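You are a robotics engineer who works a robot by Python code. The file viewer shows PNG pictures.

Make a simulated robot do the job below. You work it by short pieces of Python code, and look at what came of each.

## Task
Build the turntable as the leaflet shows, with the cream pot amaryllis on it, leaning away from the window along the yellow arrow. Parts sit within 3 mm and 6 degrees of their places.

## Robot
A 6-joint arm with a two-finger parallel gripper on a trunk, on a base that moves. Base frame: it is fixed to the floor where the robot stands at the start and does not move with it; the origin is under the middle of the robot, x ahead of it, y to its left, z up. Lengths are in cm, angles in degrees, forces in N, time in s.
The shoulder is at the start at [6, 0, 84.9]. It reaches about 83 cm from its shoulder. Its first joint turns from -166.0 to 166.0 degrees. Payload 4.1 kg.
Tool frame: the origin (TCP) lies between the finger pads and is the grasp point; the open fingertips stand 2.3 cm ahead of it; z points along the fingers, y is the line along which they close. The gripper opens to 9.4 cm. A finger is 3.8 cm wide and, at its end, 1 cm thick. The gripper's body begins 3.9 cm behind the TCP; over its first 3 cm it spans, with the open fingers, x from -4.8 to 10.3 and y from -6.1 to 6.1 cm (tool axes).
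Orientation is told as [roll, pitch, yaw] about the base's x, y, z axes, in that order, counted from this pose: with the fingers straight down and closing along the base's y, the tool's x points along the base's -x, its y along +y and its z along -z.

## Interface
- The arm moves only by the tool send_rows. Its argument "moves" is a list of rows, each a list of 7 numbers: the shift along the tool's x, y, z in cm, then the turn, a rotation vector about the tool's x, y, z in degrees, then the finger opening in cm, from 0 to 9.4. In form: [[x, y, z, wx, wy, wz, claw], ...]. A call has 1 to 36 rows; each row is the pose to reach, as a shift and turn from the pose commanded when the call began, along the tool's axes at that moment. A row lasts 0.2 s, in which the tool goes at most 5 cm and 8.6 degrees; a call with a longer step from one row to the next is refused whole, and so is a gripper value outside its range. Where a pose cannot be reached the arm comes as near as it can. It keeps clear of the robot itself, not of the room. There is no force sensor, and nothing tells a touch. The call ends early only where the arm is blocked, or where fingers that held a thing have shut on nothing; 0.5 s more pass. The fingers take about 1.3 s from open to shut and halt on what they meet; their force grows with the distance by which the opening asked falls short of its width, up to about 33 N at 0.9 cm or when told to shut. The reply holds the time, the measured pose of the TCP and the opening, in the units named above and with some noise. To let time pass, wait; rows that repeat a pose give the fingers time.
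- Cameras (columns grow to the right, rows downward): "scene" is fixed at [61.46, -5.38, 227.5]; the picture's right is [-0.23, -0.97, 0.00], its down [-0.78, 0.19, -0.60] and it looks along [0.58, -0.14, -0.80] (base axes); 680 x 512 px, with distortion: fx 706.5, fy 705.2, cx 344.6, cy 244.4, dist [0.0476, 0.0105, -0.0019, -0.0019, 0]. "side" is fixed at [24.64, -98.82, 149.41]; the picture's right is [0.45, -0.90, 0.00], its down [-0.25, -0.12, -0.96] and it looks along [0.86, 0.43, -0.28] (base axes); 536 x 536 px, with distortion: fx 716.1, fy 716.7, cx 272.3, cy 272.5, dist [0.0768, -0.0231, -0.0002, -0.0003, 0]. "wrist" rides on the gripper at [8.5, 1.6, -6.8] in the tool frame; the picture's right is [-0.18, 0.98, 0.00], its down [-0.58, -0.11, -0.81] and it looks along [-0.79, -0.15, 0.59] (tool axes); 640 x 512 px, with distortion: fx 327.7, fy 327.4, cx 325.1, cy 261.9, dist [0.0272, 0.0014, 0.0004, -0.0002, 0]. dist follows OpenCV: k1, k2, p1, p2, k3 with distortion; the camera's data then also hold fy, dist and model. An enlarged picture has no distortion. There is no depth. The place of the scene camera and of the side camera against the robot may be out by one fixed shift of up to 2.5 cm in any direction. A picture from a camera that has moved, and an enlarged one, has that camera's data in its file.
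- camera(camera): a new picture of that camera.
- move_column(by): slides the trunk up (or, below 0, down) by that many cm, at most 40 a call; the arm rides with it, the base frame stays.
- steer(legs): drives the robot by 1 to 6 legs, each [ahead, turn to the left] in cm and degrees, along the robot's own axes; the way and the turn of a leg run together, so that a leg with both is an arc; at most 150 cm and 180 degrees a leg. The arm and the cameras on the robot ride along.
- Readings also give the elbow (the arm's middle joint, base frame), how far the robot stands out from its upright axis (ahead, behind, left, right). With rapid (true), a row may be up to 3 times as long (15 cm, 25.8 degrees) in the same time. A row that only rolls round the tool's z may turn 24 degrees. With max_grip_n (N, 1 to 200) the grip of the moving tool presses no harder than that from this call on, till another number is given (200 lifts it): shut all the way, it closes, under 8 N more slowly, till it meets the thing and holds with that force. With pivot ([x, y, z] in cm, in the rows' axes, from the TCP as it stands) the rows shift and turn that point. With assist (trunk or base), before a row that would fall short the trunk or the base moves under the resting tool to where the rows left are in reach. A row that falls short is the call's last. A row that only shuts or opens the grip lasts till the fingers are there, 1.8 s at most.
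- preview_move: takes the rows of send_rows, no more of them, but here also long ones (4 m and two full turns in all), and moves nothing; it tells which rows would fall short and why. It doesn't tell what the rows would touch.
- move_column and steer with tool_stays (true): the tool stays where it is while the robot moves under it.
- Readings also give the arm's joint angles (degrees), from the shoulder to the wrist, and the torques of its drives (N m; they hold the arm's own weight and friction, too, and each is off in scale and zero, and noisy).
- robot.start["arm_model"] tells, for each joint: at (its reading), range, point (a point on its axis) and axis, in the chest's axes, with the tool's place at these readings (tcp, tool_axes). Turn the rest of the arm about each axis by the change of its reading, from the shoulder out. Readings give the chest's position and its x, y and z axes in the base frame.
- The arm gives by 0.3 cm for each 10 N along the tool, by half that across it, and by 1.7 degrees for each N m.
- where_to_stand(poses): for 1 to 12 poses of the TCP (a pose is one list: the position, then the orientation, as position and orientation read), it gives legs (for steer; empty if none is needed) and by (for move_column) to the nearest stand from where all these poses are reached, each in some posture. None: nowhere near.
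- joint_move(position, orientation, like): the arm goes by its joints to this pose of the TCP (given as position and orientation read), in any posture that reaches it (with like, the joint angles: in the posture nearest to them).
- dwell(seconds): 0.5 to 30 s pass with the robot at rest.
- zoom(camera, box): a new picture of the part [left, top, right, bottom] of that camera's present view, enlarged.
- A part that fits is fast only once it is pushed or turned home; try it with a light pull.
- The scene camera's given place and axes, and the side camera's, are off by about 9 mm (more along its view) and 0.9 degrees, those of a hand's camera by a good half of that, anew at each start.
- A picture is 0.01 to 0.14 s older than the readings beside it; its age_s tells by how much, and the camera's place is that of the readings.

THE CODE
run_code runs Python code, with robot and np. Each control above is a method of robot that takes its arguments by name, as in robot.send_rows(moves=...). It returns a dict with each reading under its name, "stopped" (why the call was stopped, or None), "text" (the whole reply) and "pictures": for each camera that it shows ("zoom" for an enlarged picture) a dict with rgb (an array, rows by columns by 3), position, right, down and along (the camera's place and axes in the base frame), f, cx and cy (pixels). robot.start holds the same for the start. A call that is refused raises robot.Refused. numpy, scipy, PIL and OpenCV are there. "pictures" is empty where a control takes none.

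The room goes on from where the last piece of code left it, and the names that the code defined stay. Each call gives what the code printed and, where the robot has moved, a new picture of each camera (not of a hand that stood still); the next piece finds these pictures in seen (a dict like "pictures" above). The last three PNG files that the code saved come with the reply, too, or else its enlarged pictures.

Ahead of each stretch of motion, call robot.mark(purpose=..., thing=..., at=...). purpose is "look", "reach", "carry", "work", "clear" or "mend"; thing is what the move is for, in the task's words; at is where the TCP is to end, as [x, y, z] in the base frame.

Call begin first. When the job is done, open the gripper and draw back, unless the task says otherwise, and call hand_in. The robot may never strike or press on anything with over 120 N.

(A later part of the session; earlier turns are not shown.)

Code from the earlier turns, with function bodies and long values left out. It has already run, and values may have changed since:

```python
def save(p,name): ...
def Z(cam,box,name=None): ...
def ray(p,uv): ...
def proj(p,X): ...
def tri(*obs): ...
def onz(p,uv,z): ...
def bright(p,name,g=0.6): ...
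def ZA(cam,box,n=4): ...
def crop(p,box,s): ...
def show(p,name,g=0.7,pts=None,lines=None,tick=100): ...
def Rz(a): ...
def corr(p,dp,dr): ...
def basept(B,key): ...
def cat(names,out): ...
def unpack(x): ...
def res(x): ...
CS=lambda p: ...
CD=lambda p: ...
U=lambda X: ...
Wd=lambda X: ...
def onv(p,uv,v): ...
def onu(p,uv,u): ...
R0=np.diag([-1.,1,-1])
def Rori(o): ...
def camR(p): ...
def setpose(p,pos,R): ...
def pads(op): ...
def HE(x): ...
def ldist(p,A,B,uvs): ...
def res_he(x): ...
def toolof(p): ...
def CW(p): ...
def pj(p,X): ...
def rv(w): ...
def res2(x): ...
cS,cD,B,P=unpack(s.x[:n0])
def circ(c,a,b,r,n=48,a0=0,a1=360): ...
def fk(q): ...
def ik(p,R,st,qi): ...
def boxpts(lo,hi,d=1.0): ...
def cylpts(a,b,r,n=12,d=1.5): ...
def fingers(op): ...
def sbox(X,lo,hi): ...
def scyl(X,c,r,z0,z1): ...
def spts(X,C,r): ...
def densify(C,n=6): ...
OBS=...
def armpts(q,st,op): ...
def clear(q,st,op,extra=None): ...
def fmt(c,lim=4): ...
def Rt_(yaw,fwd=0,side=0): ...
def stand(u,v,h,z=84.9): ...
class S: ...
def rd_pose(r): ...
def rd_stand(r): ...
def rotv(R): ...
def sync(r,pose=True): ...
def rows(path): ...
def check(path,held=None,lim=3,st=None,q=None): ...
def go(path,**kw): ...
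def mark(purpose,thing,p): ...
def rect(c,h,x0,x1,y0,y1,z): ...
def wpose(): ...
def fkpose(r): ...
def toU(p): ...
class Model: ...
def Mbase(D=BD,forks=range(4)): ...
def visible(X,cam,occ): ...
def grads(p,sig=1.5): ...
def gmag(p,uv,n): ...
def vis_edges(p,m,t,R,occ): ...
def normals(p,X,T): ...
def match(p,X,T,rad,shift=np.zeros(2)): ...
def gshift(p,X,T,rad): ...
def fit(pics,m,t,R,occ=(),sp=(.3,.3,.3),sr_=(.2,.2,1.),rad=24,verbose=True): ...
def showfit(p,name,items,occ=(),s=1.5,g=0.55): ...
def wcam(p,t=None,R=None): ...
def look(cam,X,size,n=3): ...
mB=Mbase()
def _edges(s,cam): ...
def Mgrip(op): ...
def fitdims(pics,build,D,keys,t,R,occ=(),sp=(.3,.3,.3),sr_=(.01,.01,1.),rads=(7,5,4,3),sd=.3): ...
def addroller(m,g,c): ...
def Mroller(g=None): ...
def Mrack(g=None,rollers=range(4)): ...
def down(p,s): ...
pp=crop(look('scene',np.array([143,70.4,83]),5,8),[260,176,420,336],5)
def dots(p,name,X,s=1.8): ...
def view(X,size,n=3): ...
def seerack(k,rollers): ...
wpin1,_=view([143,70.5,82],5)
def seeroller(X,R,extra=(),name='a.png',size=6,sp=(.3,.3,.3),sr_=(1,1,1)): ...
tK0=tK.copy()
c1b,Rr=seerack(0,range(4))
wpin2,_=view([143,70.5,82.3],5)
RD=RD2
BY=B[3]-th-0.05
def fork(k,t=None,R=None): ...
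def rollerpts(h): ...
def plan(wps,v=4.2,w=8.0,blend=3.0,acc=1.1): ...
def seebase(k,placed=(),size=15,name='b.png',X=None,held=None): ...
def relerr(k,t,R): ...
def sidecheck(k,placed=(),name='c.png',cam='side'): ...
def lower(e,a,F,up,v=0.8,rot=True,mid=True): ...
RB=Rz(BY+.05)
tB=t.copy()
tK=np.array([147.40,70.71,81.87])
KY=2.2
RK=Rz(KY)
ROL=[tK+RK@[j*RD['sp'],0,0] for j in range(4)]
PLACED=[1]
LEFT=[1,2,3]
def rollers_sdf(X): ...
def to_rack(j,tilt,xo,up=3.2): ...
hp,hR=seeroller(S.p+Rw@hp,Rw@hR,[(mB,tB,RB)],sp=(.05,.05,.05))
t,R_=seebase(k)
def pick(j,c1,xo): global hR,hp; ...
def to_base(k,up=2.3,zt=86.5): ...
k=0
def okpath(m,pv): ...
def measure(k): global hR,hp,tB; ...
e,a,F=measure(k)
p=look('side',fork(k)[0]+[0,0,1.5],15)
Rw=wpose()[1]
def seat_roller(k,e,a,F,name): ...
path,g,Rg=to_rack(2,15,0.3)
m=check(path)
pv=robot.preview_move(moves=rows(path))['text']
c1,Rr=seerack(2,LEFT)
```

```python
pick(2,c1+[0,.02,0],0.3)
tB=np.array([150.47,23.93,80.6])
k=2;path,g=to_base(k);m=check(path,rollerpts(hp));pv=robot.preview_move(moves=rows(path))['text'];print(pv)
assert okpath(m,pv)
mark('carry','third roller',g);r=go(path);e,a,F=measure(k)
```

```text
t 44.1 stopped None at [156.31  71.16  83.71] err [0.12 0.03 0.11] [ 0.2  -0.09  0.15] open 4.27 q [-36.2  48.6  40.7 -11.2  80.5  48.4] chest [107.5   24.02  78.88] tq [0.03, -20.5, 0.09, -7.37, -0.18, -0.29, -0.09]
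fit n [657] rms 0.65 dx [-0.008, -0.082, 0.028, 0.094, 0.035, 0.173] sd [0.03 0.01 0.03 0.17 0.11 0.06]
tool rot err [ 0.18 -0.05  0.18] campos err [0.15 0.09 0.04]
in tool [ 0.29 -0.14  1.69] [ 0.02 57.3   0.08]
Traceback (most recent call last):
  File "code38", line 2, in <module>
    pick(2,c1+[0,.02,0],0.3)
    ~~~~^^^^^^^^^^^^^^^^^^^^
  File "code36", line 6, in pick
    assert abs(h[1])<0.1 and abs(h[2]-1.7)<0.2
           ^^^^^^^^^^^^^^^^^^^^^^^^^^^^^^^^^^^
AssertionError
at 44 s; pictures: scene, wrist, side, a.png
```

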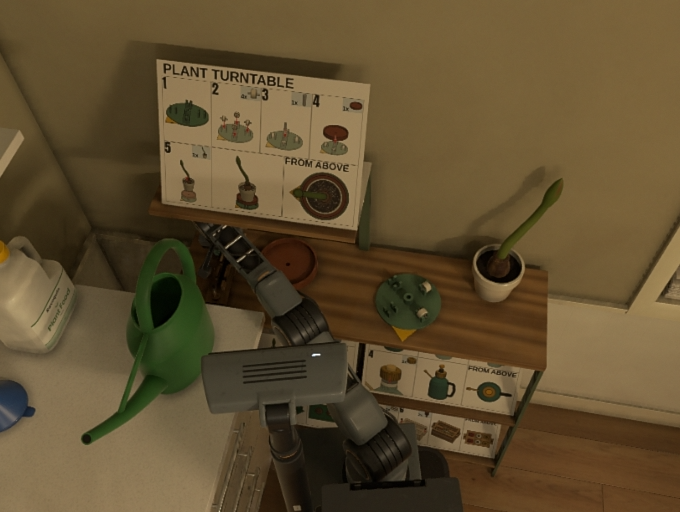

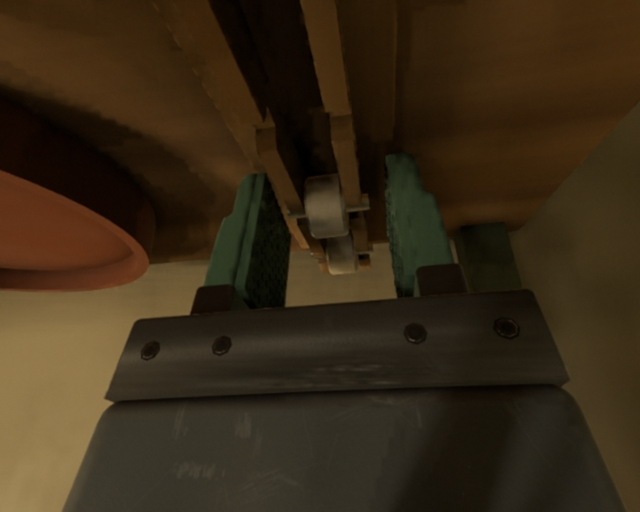

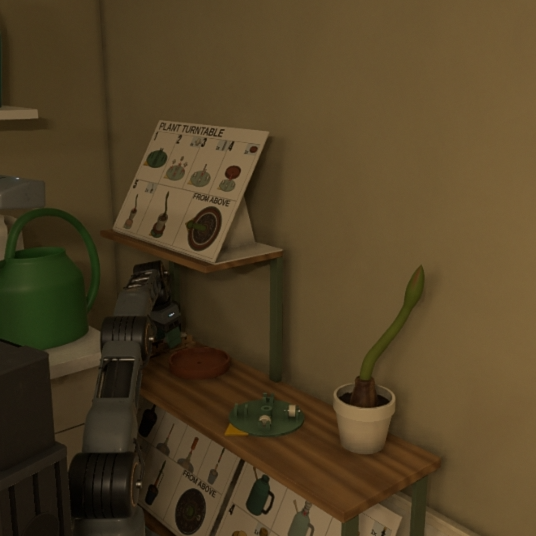

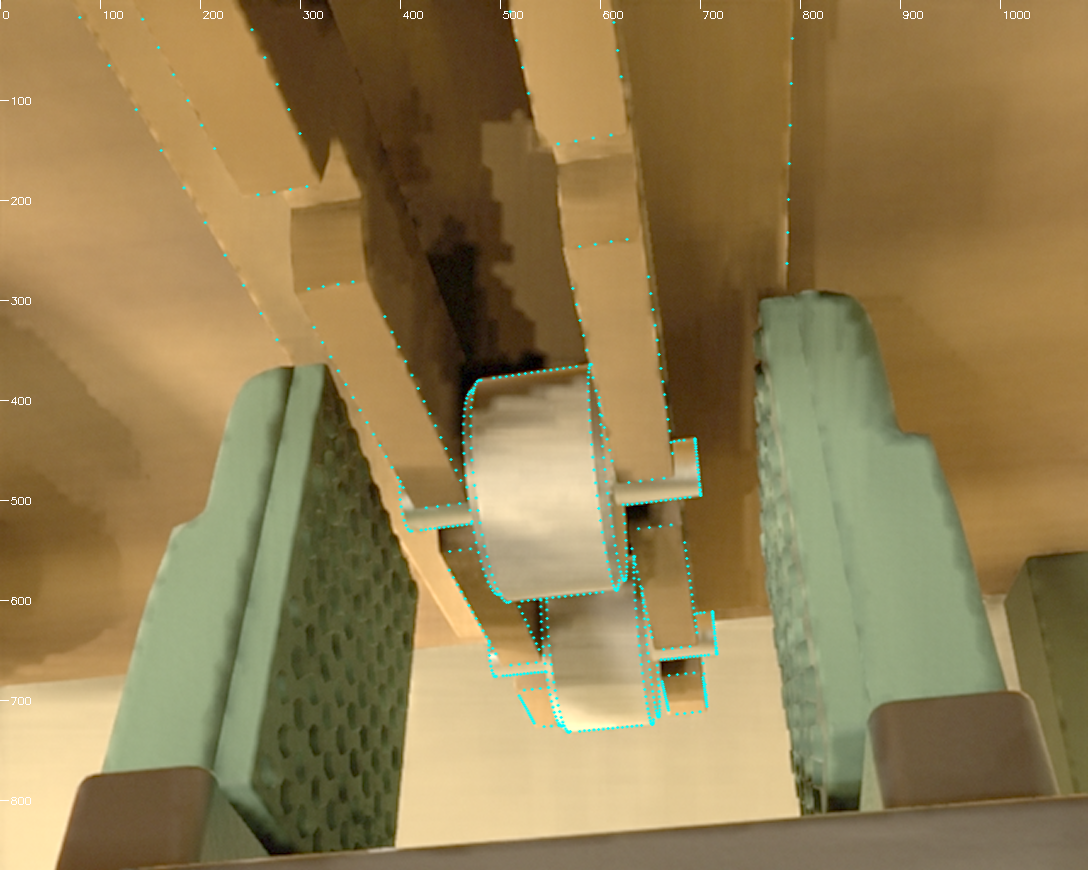

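```python
def grip_roller(j):
    global hp,hR
    c,Rr=seerack(j,LEFT);Rw=wpose()[1];h=Rw.T@(c-S.p);print('in tool',h,Rw.T@Rr[:,1]*57.3)
    assert abs(h[1])<0.25 and abs(h[2]-1.7)<0.2
    if abs(h[1])>0.08: p=S.p+S.R@[0,h[1]*.7,0];r=go([(p,S.R,3.8),(p,S.R,0.0)],max_grip_n=9)
    else: r=go([(S.p,S.R,0.0)],max_grip_n=9)
    assert 2.95<r['opening']<3.25
    hp,hR=seeroller(c,Rr,[(Mrack(RD,[]),c,Rr)]);LEFT.remove(j)
def pick(j,c1,xo):
    g=c1+[0,0,0.02]-S.R@[xo,0,1.7];go(plan([(g,S.R,4.2)],v=1.3));grip_roller(j)
grip_roller(2)
tB=np.array([150.47,23.93,80.6])
k=2;path,g=to_base(k);m=check(path,rollerpts(hp));pv=robot.preview_move(moves=rows(path))['text'];print(pv)
assert okpath(m,pv)
mark('carry','third roller',g);r=go(path);e,a,F=measure(k)
```

```text
fit n [657] rms 0.65 dx [-0.009, -0.082, 0.03, 0.092, 0.041, 0.171] sd [0.03 0.01 0.03 0.17 0.11 0.06]
tool rot err [ 0.18 -0.05  0.18] campos err [0.15 0.09 0.04]
in tool [ 0.29 -0.14  1.69] [ 0.02 57.3   0.09]
t 45.6 stopped None at [156.06  71.11  83.72] err [-0.13  0.08  0.12] [ 0.2  -0.09  0.15] open 3.09 q [-36.2  48.1  41.6 -11.2  80.1  48.5] chest [107.49  24.01  78.88] tq [-0.55, -19.05, -0.36, -7.79, -0.22, -0.17, -0.04]
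fit n [190] rms 0.58 dx [0.106, 0.035, -0.044, -0.084, -0.003, -0.11] sd [0.03 0.01 0.02 0.24 1.   0.26]
roller in tool [0.199, -0.008, 1.756] axis [-0.001, 1.0, 0.001]
18 rows; ikerr 0.0 qmin [-36.  -1.  36. -11.  72.  37.] qmax [ 11.  49. 107.  -0.  85.  48.] upper/fore@7:1.4 shelf/held@0:1.1 counter/cam@7:1.7 saucer/held@7:0.6 pin/cam@0:2.9 rack/held@0:0.3 base/held@17:2.3 rollers/fing@0:1.0
every row is in reach
t 49.5 stopped None at [154.42  27.53  85.94] err [ 0.03 -0.08 -0.08] [-0.07 -0.07  0.13] open 3.09 q [10.8  7.6 98.2 -0.1 74.2 47.5] chest [107.51  24.    78.88] tq [-0.87, -11.39, 0.0, -7.0, -0.1, -0.13, -0.04]
fit n [234] rms 0.51 dx [0.005, -0.004, -0.008, 0.045, -0.044, 0.041] sd [0.01 0.02 0.02 0.72 0.73 0.2 ]
roller in tool [0.193, -0.007, 1.764] axis [-0.0, 1.0, -0.0]
fit n [503] rms 0.67 dx [-0.084, 0.113, 0.04, -0.149, -0.186, -0.011] sd [0.01 0.01 0.01 0.12 0.15 0.09]
roller-seat (axial,tang,up) [-0.018, -0.162, 2.249] axis yaw,tilt [0.11 0.06]
at 50 s; pictures: scene, wrist, side, a.png, b.png
```

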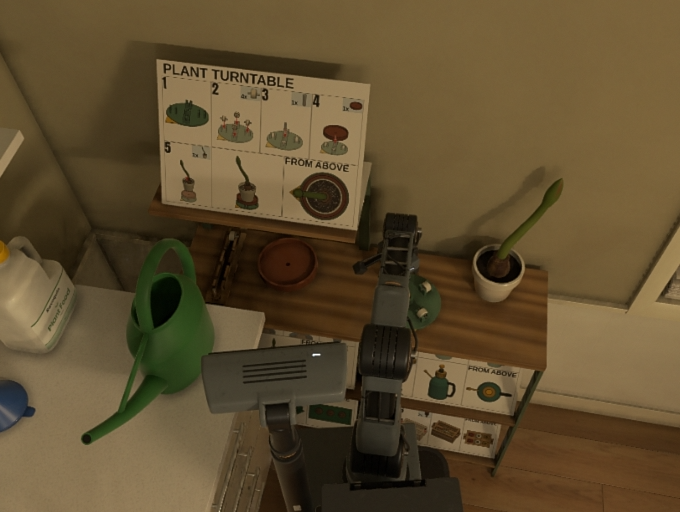

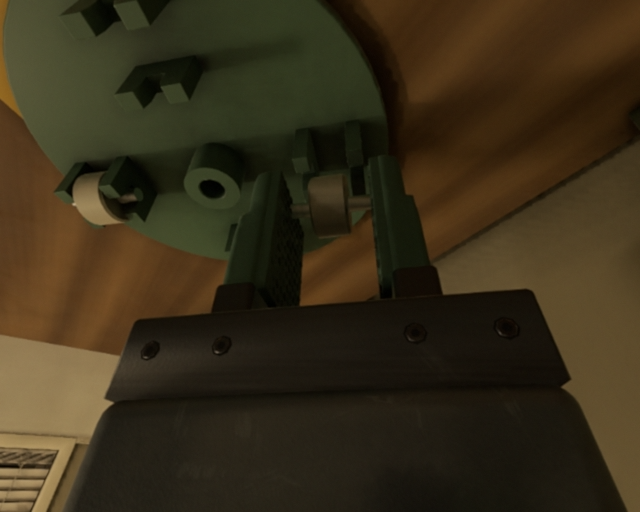

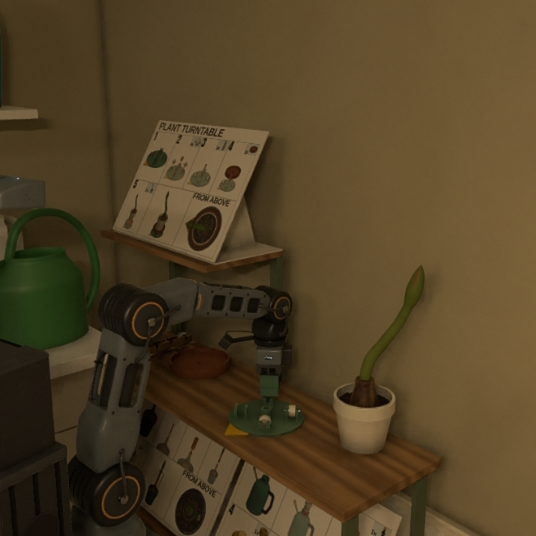

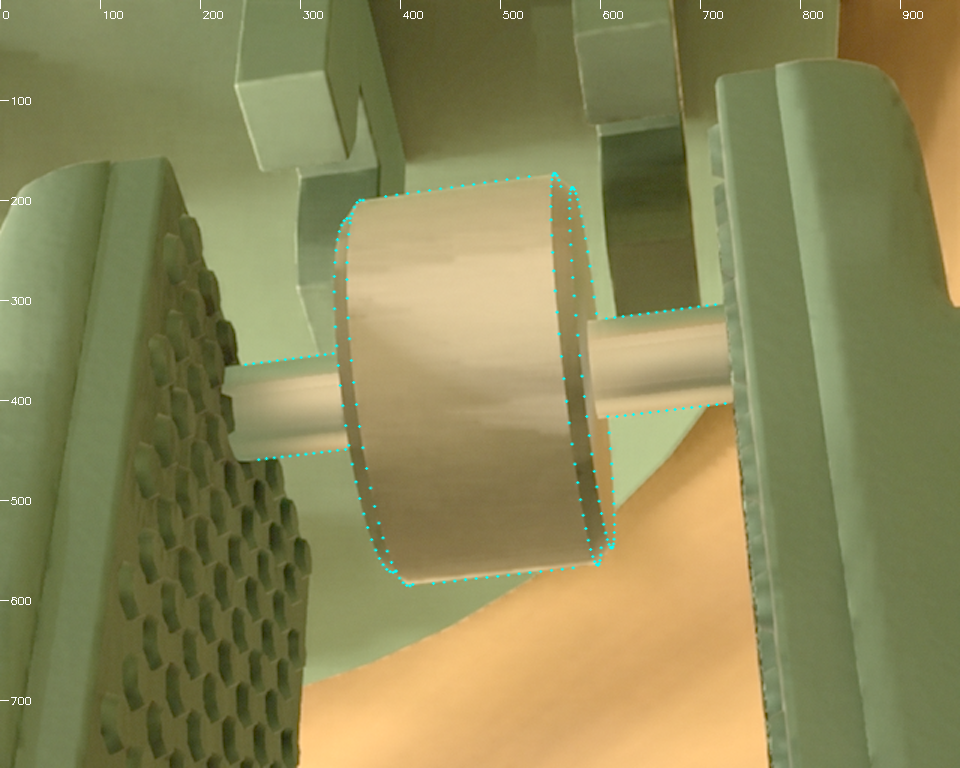

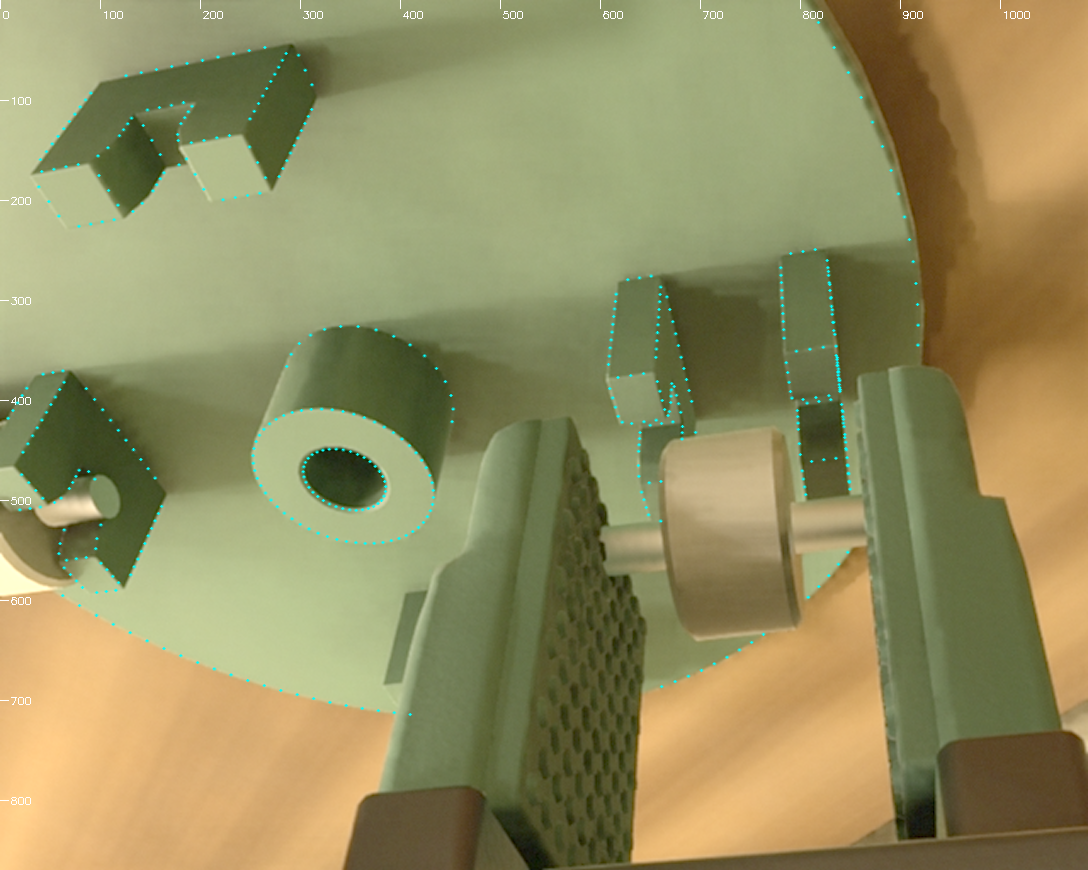

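```python
seat_roller(2,e,a,F,'third roller')
def to_rack(j,tilt,xo,up=3.0,h=2.55):
    R=Rt_(KY,tilt);g=ROL[j]-R@[xo,0,1.7];pre=g+[-0.8,0,h]
    y0=rotv(S.R@R0)[2];mid=np.array([147.5,50,86.4])
    wps=[(S.p+[0,0,up],S.R,4.3,1.6),([149,37,86.5],Rt_(y0*.55,3),4.5),(mid,Rt_(2,6),4.6),((pre+mid)/2+[0,0.5,0.1],Rt_(KY+2,tilt*.6+1),4.6),(pre,R,4.6)]
    return plan(wps,blend=[(1,2.5),6,6,5]),g,R
path,g,Rg=to_rack(3,26,0.6,h=2.8);m=check(path);pv=robot.preview_move(moves=rows(path))['text'];print(pv)
assert okpath(m,pv)
mark('reach','fourth roller',g);r=go(path);c1,Rr=seerack(3,LEFT);print(c1,rotv(Rr))
```

```text
t 50.6 stopped None at [154.24  27.6   84.64] err [-0.08 -0.12  0.02] [-0.14 -0.14  0.23] open 3.09 q [ 10.6   7.8 100.2  -0.1  71.9  47.7] chest [107.5   24.01  78.88] tq [-0.28, -10.84, 0.32, -7.12, 0.01, -0.1, -0.02]
fit n [234] rms 0.55 dx [0.0, 0.002, 0.001, 0.063, -0.061, 0.069] sd [0.01 0.02 0.02 0.72 0.73 0.19]
roller in tool [0.194, -0.005, 1.763] axis [0.001, 1.0, -0.002]
fit n [450] rms 0.64 dx [-0.0, -0.03, -0.089, -0.139, -0.125, -0.162] sd [0.01 0.01 0.01 0.12 0.13 0.1 ]
roller-seat (axial,tang,up) [0.019, 0.003, 0.943] axis yaw,tilt [0.28 0.17]
t 51.6 stopped None at [154.34  27.59  83.73] err [ 0.03 -0.11  0.1 ] [-0.14 -0.14  0.13] open 3.09 q [ 10.6   8.1 101.4  -0.1  70.3  47.8] chest [107.48  24.    78.88] tq [-0.42, -10.6, -0.04, -6.12, 0.03, -0.13, -0.1]
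fit n [204] rms 0.66 dx [0.001, -0.004, -0.0, -0.036, 0.039, -0.143] sd [0.01 0.02 0.02 0.72 0.73 0.22]
roller in tool [0.191, -0.008, 1.763] axis [-0.002, 1.0, -0.001]
fit n [462] rms 0.63 dx [0.054, -0.01, -0.064, -0.069, -0.109, -0.049] sd [0.01 0.01 0.01 0.12 0.13 0.09]
roller-seat (axial,tang,up) [-0.025, 0.035, 0.02] axis yaw,tilt [0.11 0.08]
t 52.4 stopped None at [154.12  27.63  83.64] err [-0.2  -0.07  0.01] [ 0.35 -0.07  0.13] open 4.29 q [ 10.8   8.2 101.5   0.4  70.2  47.3] chest [107.49  24.01  78.87] tq [-0.31, -11.5, -0.19, -7.02, 0.05, -0.03, -0.06]
fit n [249] rms 0.66 dx [0.017, -0.017, 0.108, -0.203, 0.199, 0.012] sd [0.01 0.01 0.02 0.72 0.73 0.2 ]
roller in tool [0.168, -0.007, 1.654] axis [-0.001, 1.0, 0.004]
fit n [442] rms 0.6 dx [0.008, 0.006, 0.122, -0.106, -0.16, 0.027] sd [0.01 0.01 0.01 0.12 0.12 0.09]
roller-seat (axial,tang,up) [-0.025, 0.016, 0.007] axis yaw,tilt [0.08 0.09]
18 rows; ikerr 0.0 qmin [-36.   1.  34. -19.  68.  39.] qmax [ 11.  51. 105.  -0.  78.  49.] upper/fore@11:1.4 shelf/fing@0:1.8 counter/cam@10:1.8 saucer/fing@13:0.8 rack/fing@17:2.7 base/fing@0:1.0 rollers/fing@0:0.8
every row is in reach
t 56.5 stopped None at [159.63  71.03  86.63] err [-0.2  -0.18  0.17] [ 0.18 -0.09 -0.01] open 4.61 q [-35.9  50.2  35.2 -19.3  76.9  48.9] chest [107.49  24.01  78.88] tq [-0.22, -19.41, 0.19, -7.38, -0.22, -0.29, -0.03]
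fit n [420] rms 0.65 dx [0.214, -0.027, 0.112, 0.017, 0.091, 0.247] sd [0.03 0.02 0.04 0.17 0.15 0.09]
tool rot err [ 0.19 -0.1   0.04] campos err [-0.06  0.06  0.09]
[161.05  71.26  81.96] [0.02 0.09 2.45]
at 56 s; pictures: scene, wrist, side, b.png, a.png
```

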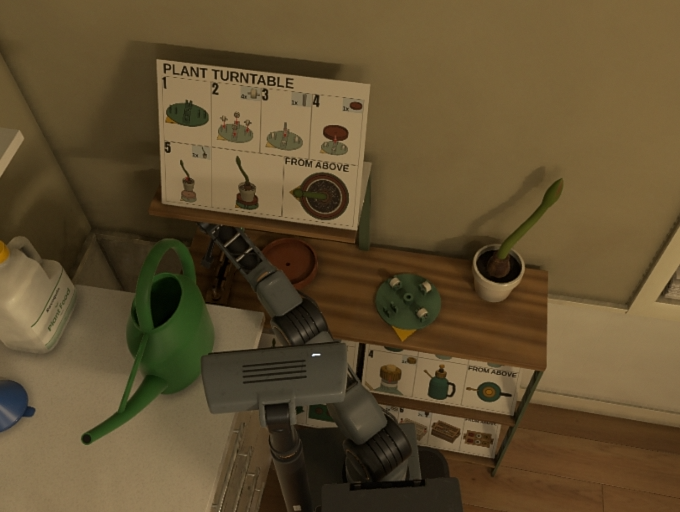

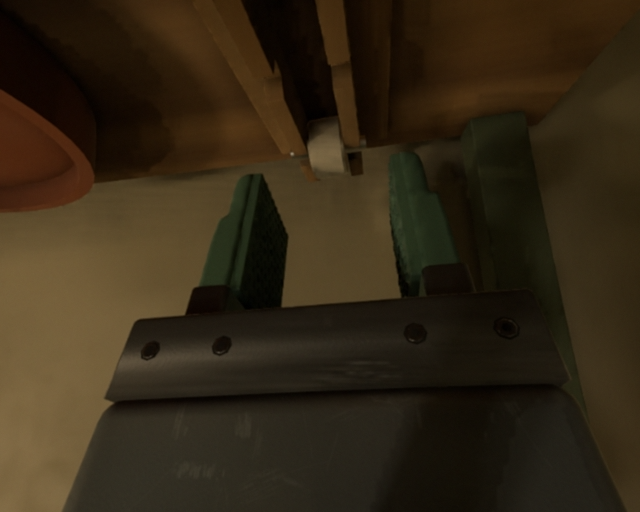

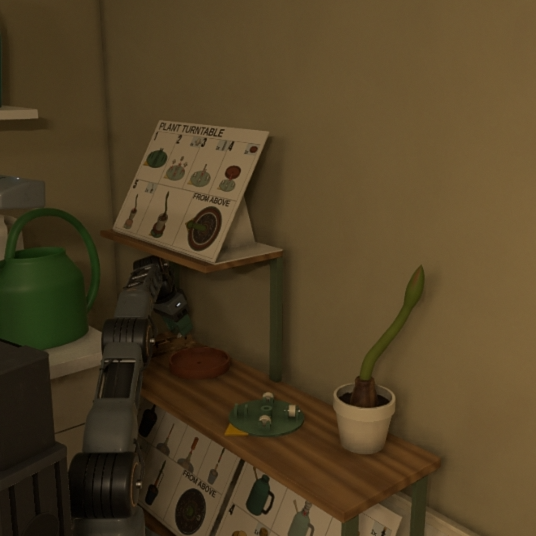

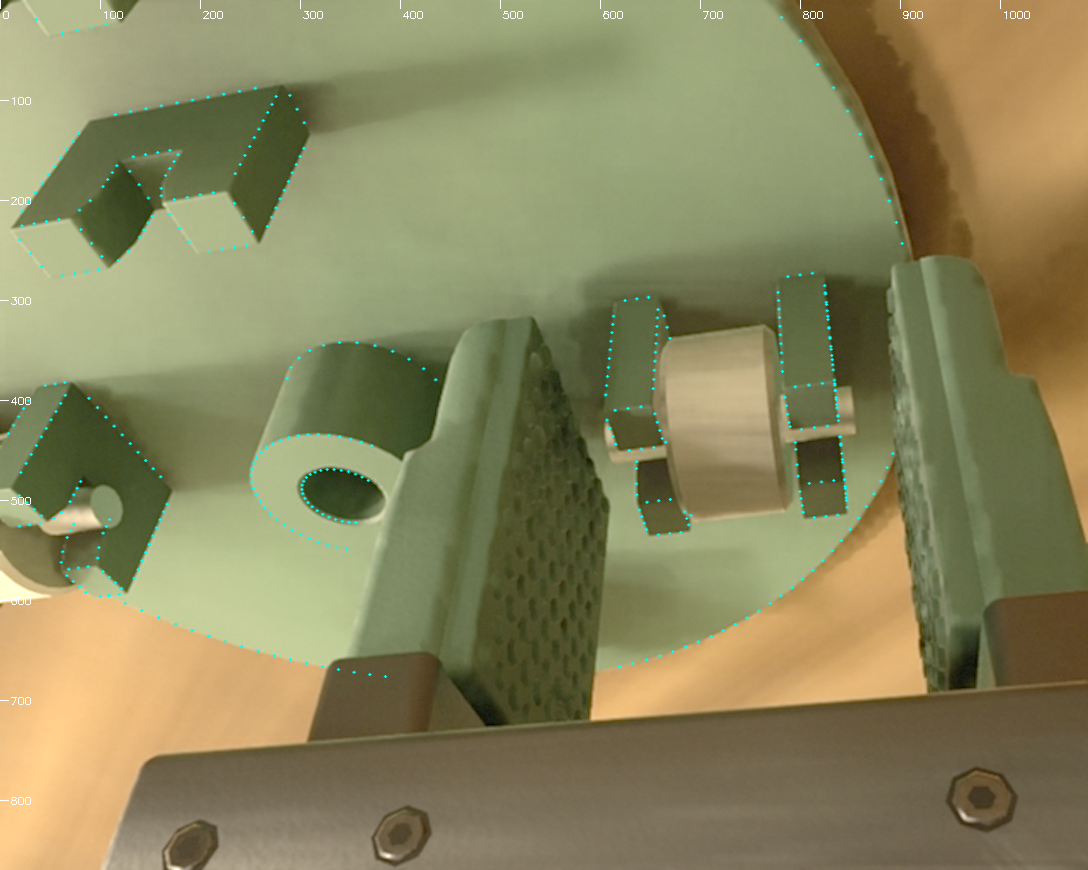

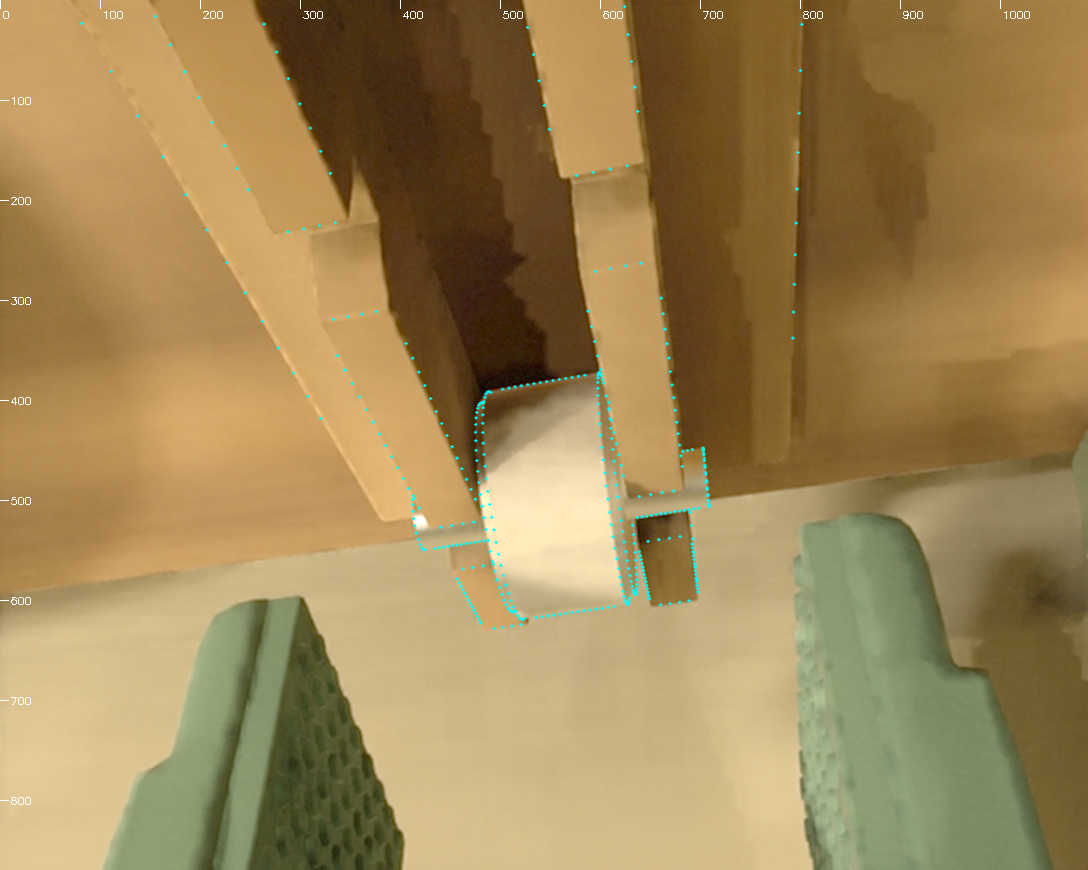

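```python
c1=c1+[-.05,-.02,-.03]
m=check(plan([(c1+[0,0,0.02]-S.R@[.6,0,1.7],S.R,4.2)],v=1.3))
pick(3,c1,0.6)
tB=np.array([150.42,24.0,80.62])
k=3;seat,_=fork(k);Rp=Rt_(BY-180);hov=seat+[0,0,2.3]-Rp@hp;zt=86.55
top=np.r_[S.p[:2]-[1.0,0],zt];mid=np.array([146.6,50,zt])
wps=[(S.p+[0,0,1.3],S.R,0,1.0),(top,S.R,0,1.3),((top+mid)/2+[0,1,0],Rt_(8,16),0),(mid,Rt_(18,4),0),([146.4,37,zt+.2],Rt_(36,1),0),(hov+[0,0,1.0],Rp,0),(hov,Rp,0,1.2)]
path=plan(wps,blend=[.4,(0.9,2.5),5,6,6,(2.5,.7)]);m=check(path,rollerpts(hp));pv=robot.preview_move(moves=rows(path))['text'];print(pv)
assert okpath(m,pv)
mark('carry','fourth roller',seat-Rp@hp);r=go(path);e,a,F=measure(k)
```

```text
4 rows; ikerr 0.0 qmin [-36.  51.  34. -19.  74.  49.] qmax [-35.  52.  37. -19.  77.  49.] shelf/fing@3:0.8 wall/fing@3:2.9 rack/fing@3:-0.0 rollers/fing@3:0.8
t 57.7 stopped None at [160.71  71.11  83.93] err [-0.09 -0.12  0.19] [ 0.18 -0.09 -0.01] open 4.27 q [-35.2  51.7  37.1 -19.4  73.5  49.4] chest [107.5   24.02  78.88] tq [-0.23, -20.85, -0.06, -7.51, -0.38, -0.4, -0.07]
fit n [412] rms 0.7 dx [0.105, -0.099, 0.045, 0.074, 0.105, 0.226] sd [0.03 0.01 0.03 0.16 0.12 0.07]
tool rot err [ 0.23 -0.12  0.07] campos err [0.21 0.2  0.13]
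in tool [ 0.68 -0.06  1.72] [ 0.21 57.3   0.06]
t 59.1 stopped None at [160.72  71.26  83.83] err [-0.07  0.03  0.09] [ 0.09 -0.1  -0.05] open 3.11 q [-35.1  51.4  37.5 -19.4  73.3  49.4] chest [107.49  24.01  78.88] tq [-0.52, -20.03, -0.16, -7.62, -0.29, -0.42, 0.0]
fit n [178] rms 0.74 dx [0.013, 0.054, -0.014, 0.133, 0.007, -0.063] sd [0.04 0.01 0.02 0.24 1.   0.31]
roller in tool [0.678, -0.008, 1.745] axis [0.001, 1.0, -0.001]
18 rows; ikerr 0.0 qmin [-36.  -6.  33. -19.  67. -40.] qmax [  9.  53. 113.   0.  77.  49.] upper/fore@7:1.4 shelf/held@0:1.2 wall/fing@0:3.0 counter/cam@8:1.5 saucer/held@6:0.6 rack/held@0:0.3 base/held@17:2.3
every row is in reach
t 63.1 stopped None at [146.9   28.11  85.92] err [-0.17 -0.16 -0.1 ] [ 0.28 -0.28 -0.27] open 3.11 q [  9.2  -5.8 113.2   0.2  72.2 -40.5] chest [107.51  24.    78.88] tq [-0.26, -7.67, 0.04, -7.32, -0.08, -0.05, 0.01]
fit n [234] rms 0.62 dx [-0.003, 0.002, 0.008, 0.014, 0.014, 0.107] sd [0.02 0.01 0.02 0.72 0.72 0.19]
roller in tool [0.678, -0.004, 1.736] axis [0.003, 1.0, -0.002]
fit n [472] rms 0.65 dx [0.01, 0.064, 0.063, 0.197, -0.179, -0.048] sd [0.01 0.01 0.01 0.14 0.12 0.1 ]
roller-seat (axial,tang,up) [-0.032, 0.028, 2.239] axis yaw,tilt [-0.16  0.03]
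at 63 s; pictures: scene, wrist, side, a.png, b.png
```

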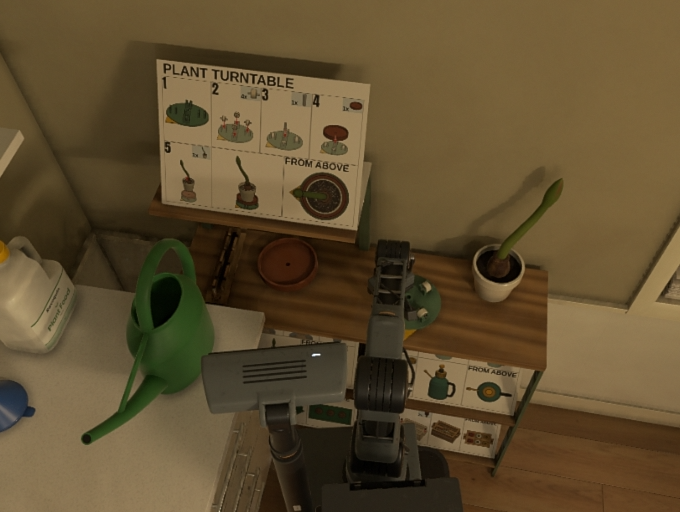

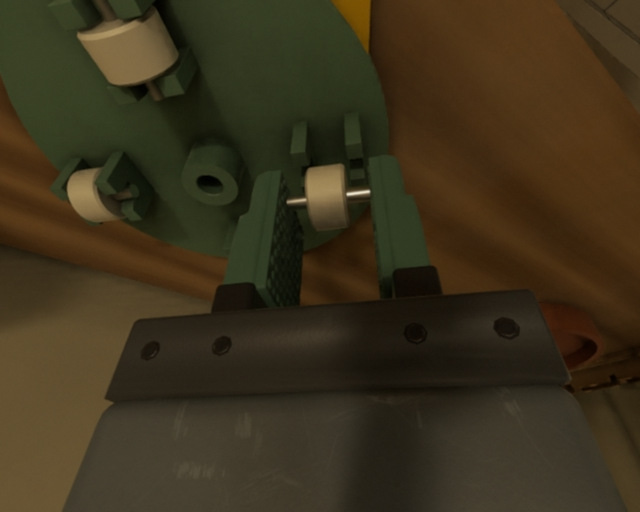

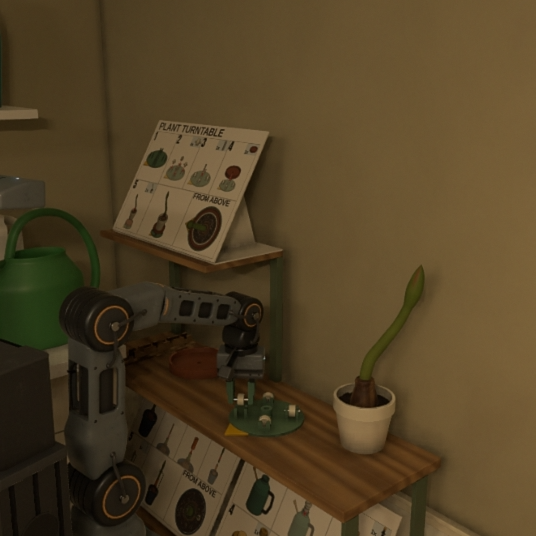

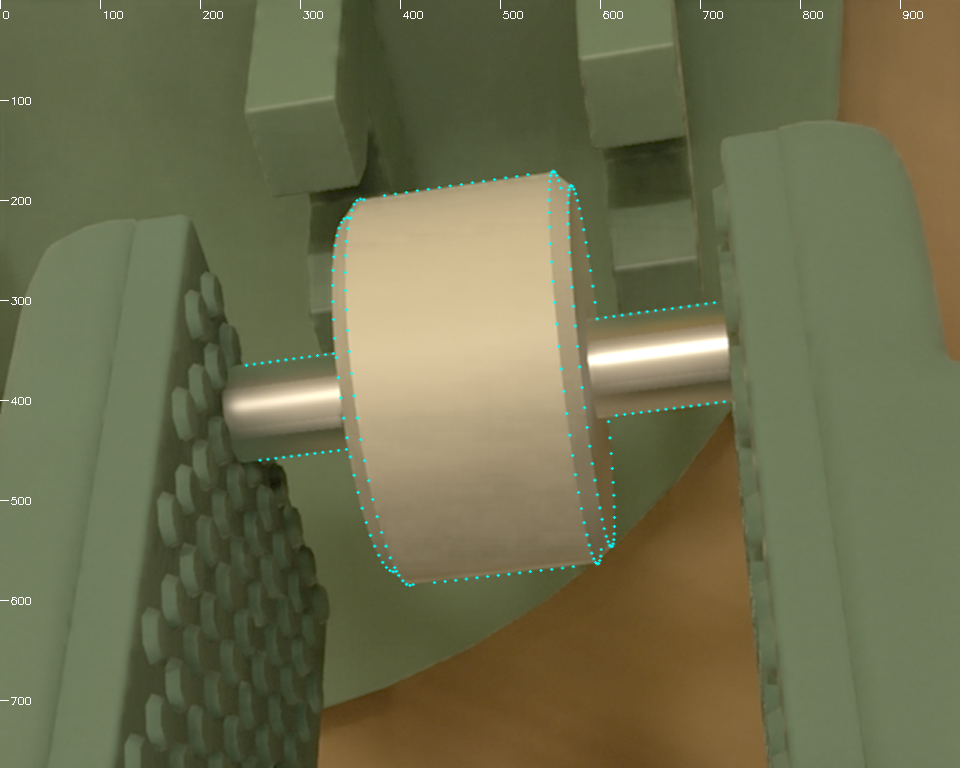

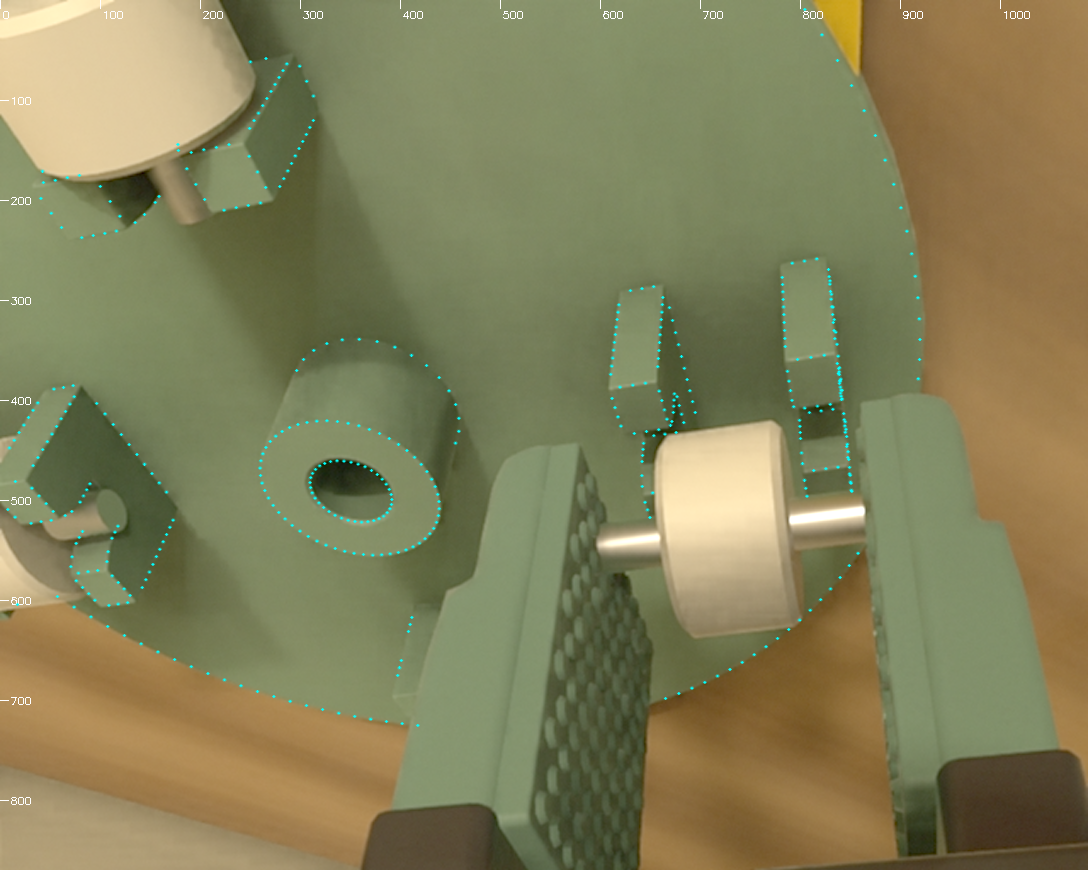

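```python
seat_roller(3,e,a,F,'fourth roller')
PD=dict(r=0.5,rt=0.4,ch=0.15,L=3.6,sr=1.17,si=0.62,sh=1.0)
def Mpin(g=None,sock=False):
    g=g or PD;m=Model();z=np.array([0,0,1.])
    m.cyl(z*g['ch'],z*(g['L']-g['ch']),g['r']);m.cyl(z*0,z*g['L'],g['rt'],False)
    m.ringn(z*g['L'],z,g['rt'],36);m.ringn(z*(g['L']-g['ch']),z,g['r'],36)
    if sock:
        m.cyl(z*0,z*g['sh'],g['sr'],ri=g['si']);m.ringn(z*g['sh'],z,g['sr'],48);m.ringn(z*g['sh'],z,g['si'],36);m.ringn(z*0,z,g['sr'],48)
    else: m.ringn(z*0,z,g['rt'],36);m.ringn(z*g['ch'],z,g['r'],36)
    return m
tP=c1b+Rr@[0,0,0]*0+Rz(2.2)@[-4.48,0,RD['pz']]
PD2,t,R_=fitdims([wpin2],lambda g:Mpin(g,True),PD,list(PD),tP,np.eye(3),sp=(.03,.03,.01),sr_=(.01,.01,.01),rads=(12,8,5,3))
showfit(wpin2,'a.png',[(Mpin(PD2,True),t,R_)]);print(t-tP)
t_,R_=fit([wpin1],Mpin(PD2,True),t,np.eye(3),sp=(.03,.03,.03),sr_=(.01,.01,.01),rad=0);showfit(wpin1,'b.png',[(Mpin(PD2,True),t_,R_)])
showfit(pp,'c.png',[(Mpin(PD2,True),t+tK0-c1b,np.eye(3))],s=1)
```

```text
t 64.2 stopped None at [147.03  28.27  84.71] err [-0.04 -0.04  0.07] [ 0.21 -0.35 -0.27] open 3.11 q [  9.   -5.3 115.    0.2  69.9 -40.3] chest [107.5   24.01  78.88] tq [-0.26, -7.26, 0.05, -7.22, 0.0, -0.07, -0.01]
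fit n [234] rms 0.7 dx [-0.003, -0.001, 0.001, 0.041, 0.042, 0.043] sd [0.02 0.01 0.02 0.73 0.72 0.21]
roller in tool [0.681, -0.003, 1.735] axis [0.003, 1.0, -0.003]
fit n [432] rms 0.7 dx [0.012, -0.079, -0.077, 0.2, -0.109, 0.071] sd [0.01 0.01 0.01 0.14 0.12 0.1 ]
roller-seat (axial,tang,up) [0.063, -0.046, 0.923] axis yaw,tilt [-0.13  0.05]
t 65.3 stopped None at [147.03  28.15  83.65] err [-0.05 -0.11 -0.02] [ 0.21 -0.35 -0.27] open 3.11 q [  9.2  -4.9 116.2   0.2  68.3 -40.4] chest [107.48  24.01  78.89] tq [-0.52, -7.3, 0.12, -6.29, -0.03, 0.03, -0.05]
fit n [202] rms 0.65 dx [0.002, 0.003, 0.007, -0.06, -0.058, -0.07] sd [0.02 0.01 0.02 0.73 0.73 0.23]
roller in tool [0.678, -0.002, 1.728] axis [0.002, 1.0, -0.001]
fit n [440] rms 0.69 dx [0.025, 0.04, -0.058, 0.185, -0.123, -0.054] sd [0.01 0.01 0.01 0.14 0.12 0.1 ]
roller-seat (axial,tang,up) [0.016, 0.038, 0.026] axis yaw,tilt [-0.2  -0.04]
t 66.1 stopped None at [146.88  28.19  83.57] err [-0.2  -0.06 -0.1 ] [ 0.07 -0.35  0.13] open 4.26 q [  9.2  -4.8 116.4   0.2  68.1 -40.9] chest [107.49  24.01  78.87] tq [-0.49, -7.7, -0.06, -7.13, 0.0, -0.02, -0.06]
fit n [242] rms 0.64 dx [0.016, 0.013, 0.107, -0.077, -0.078, -0.112] sd [0.01 0.01 0.02 0.73 0.72 0.2 ]
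roller in tool [0.656, -0.005, 1.621] axis [0.0, 1.0, 0.001]
fit n [423] rms 0.67 dx [-0.0, 0.005, 0.121, 0.2, -0.082, -0.006] sd [0.01 0.01 0.01 0.13 0.12 0.1 ]
roller-seat (axial,tang,up) [0.007, 0.019, 0.01] axis yaw,tilt [ 0.15 -0.13]
rms 0.59 [142.939, 70.539, 80.445] [-0. -0.  0.] {'r': 0.502, 'rt': 0.378, 'ch': 0.211, 'L': 3.548, 'sr': 1.092, 'si': 0.575, 'sh': 0.985}
[0.03 0.   0.  ]
fit n [176] rms 0.55 dx [0.035, 0.008, -0.007, 0.0, -0.0, -0.0] sd [0.   0.   0.02 0.01 0.01 0.01]
at 66 s; pictures: scene, wrist, side, a.png, b.png, c.png
```

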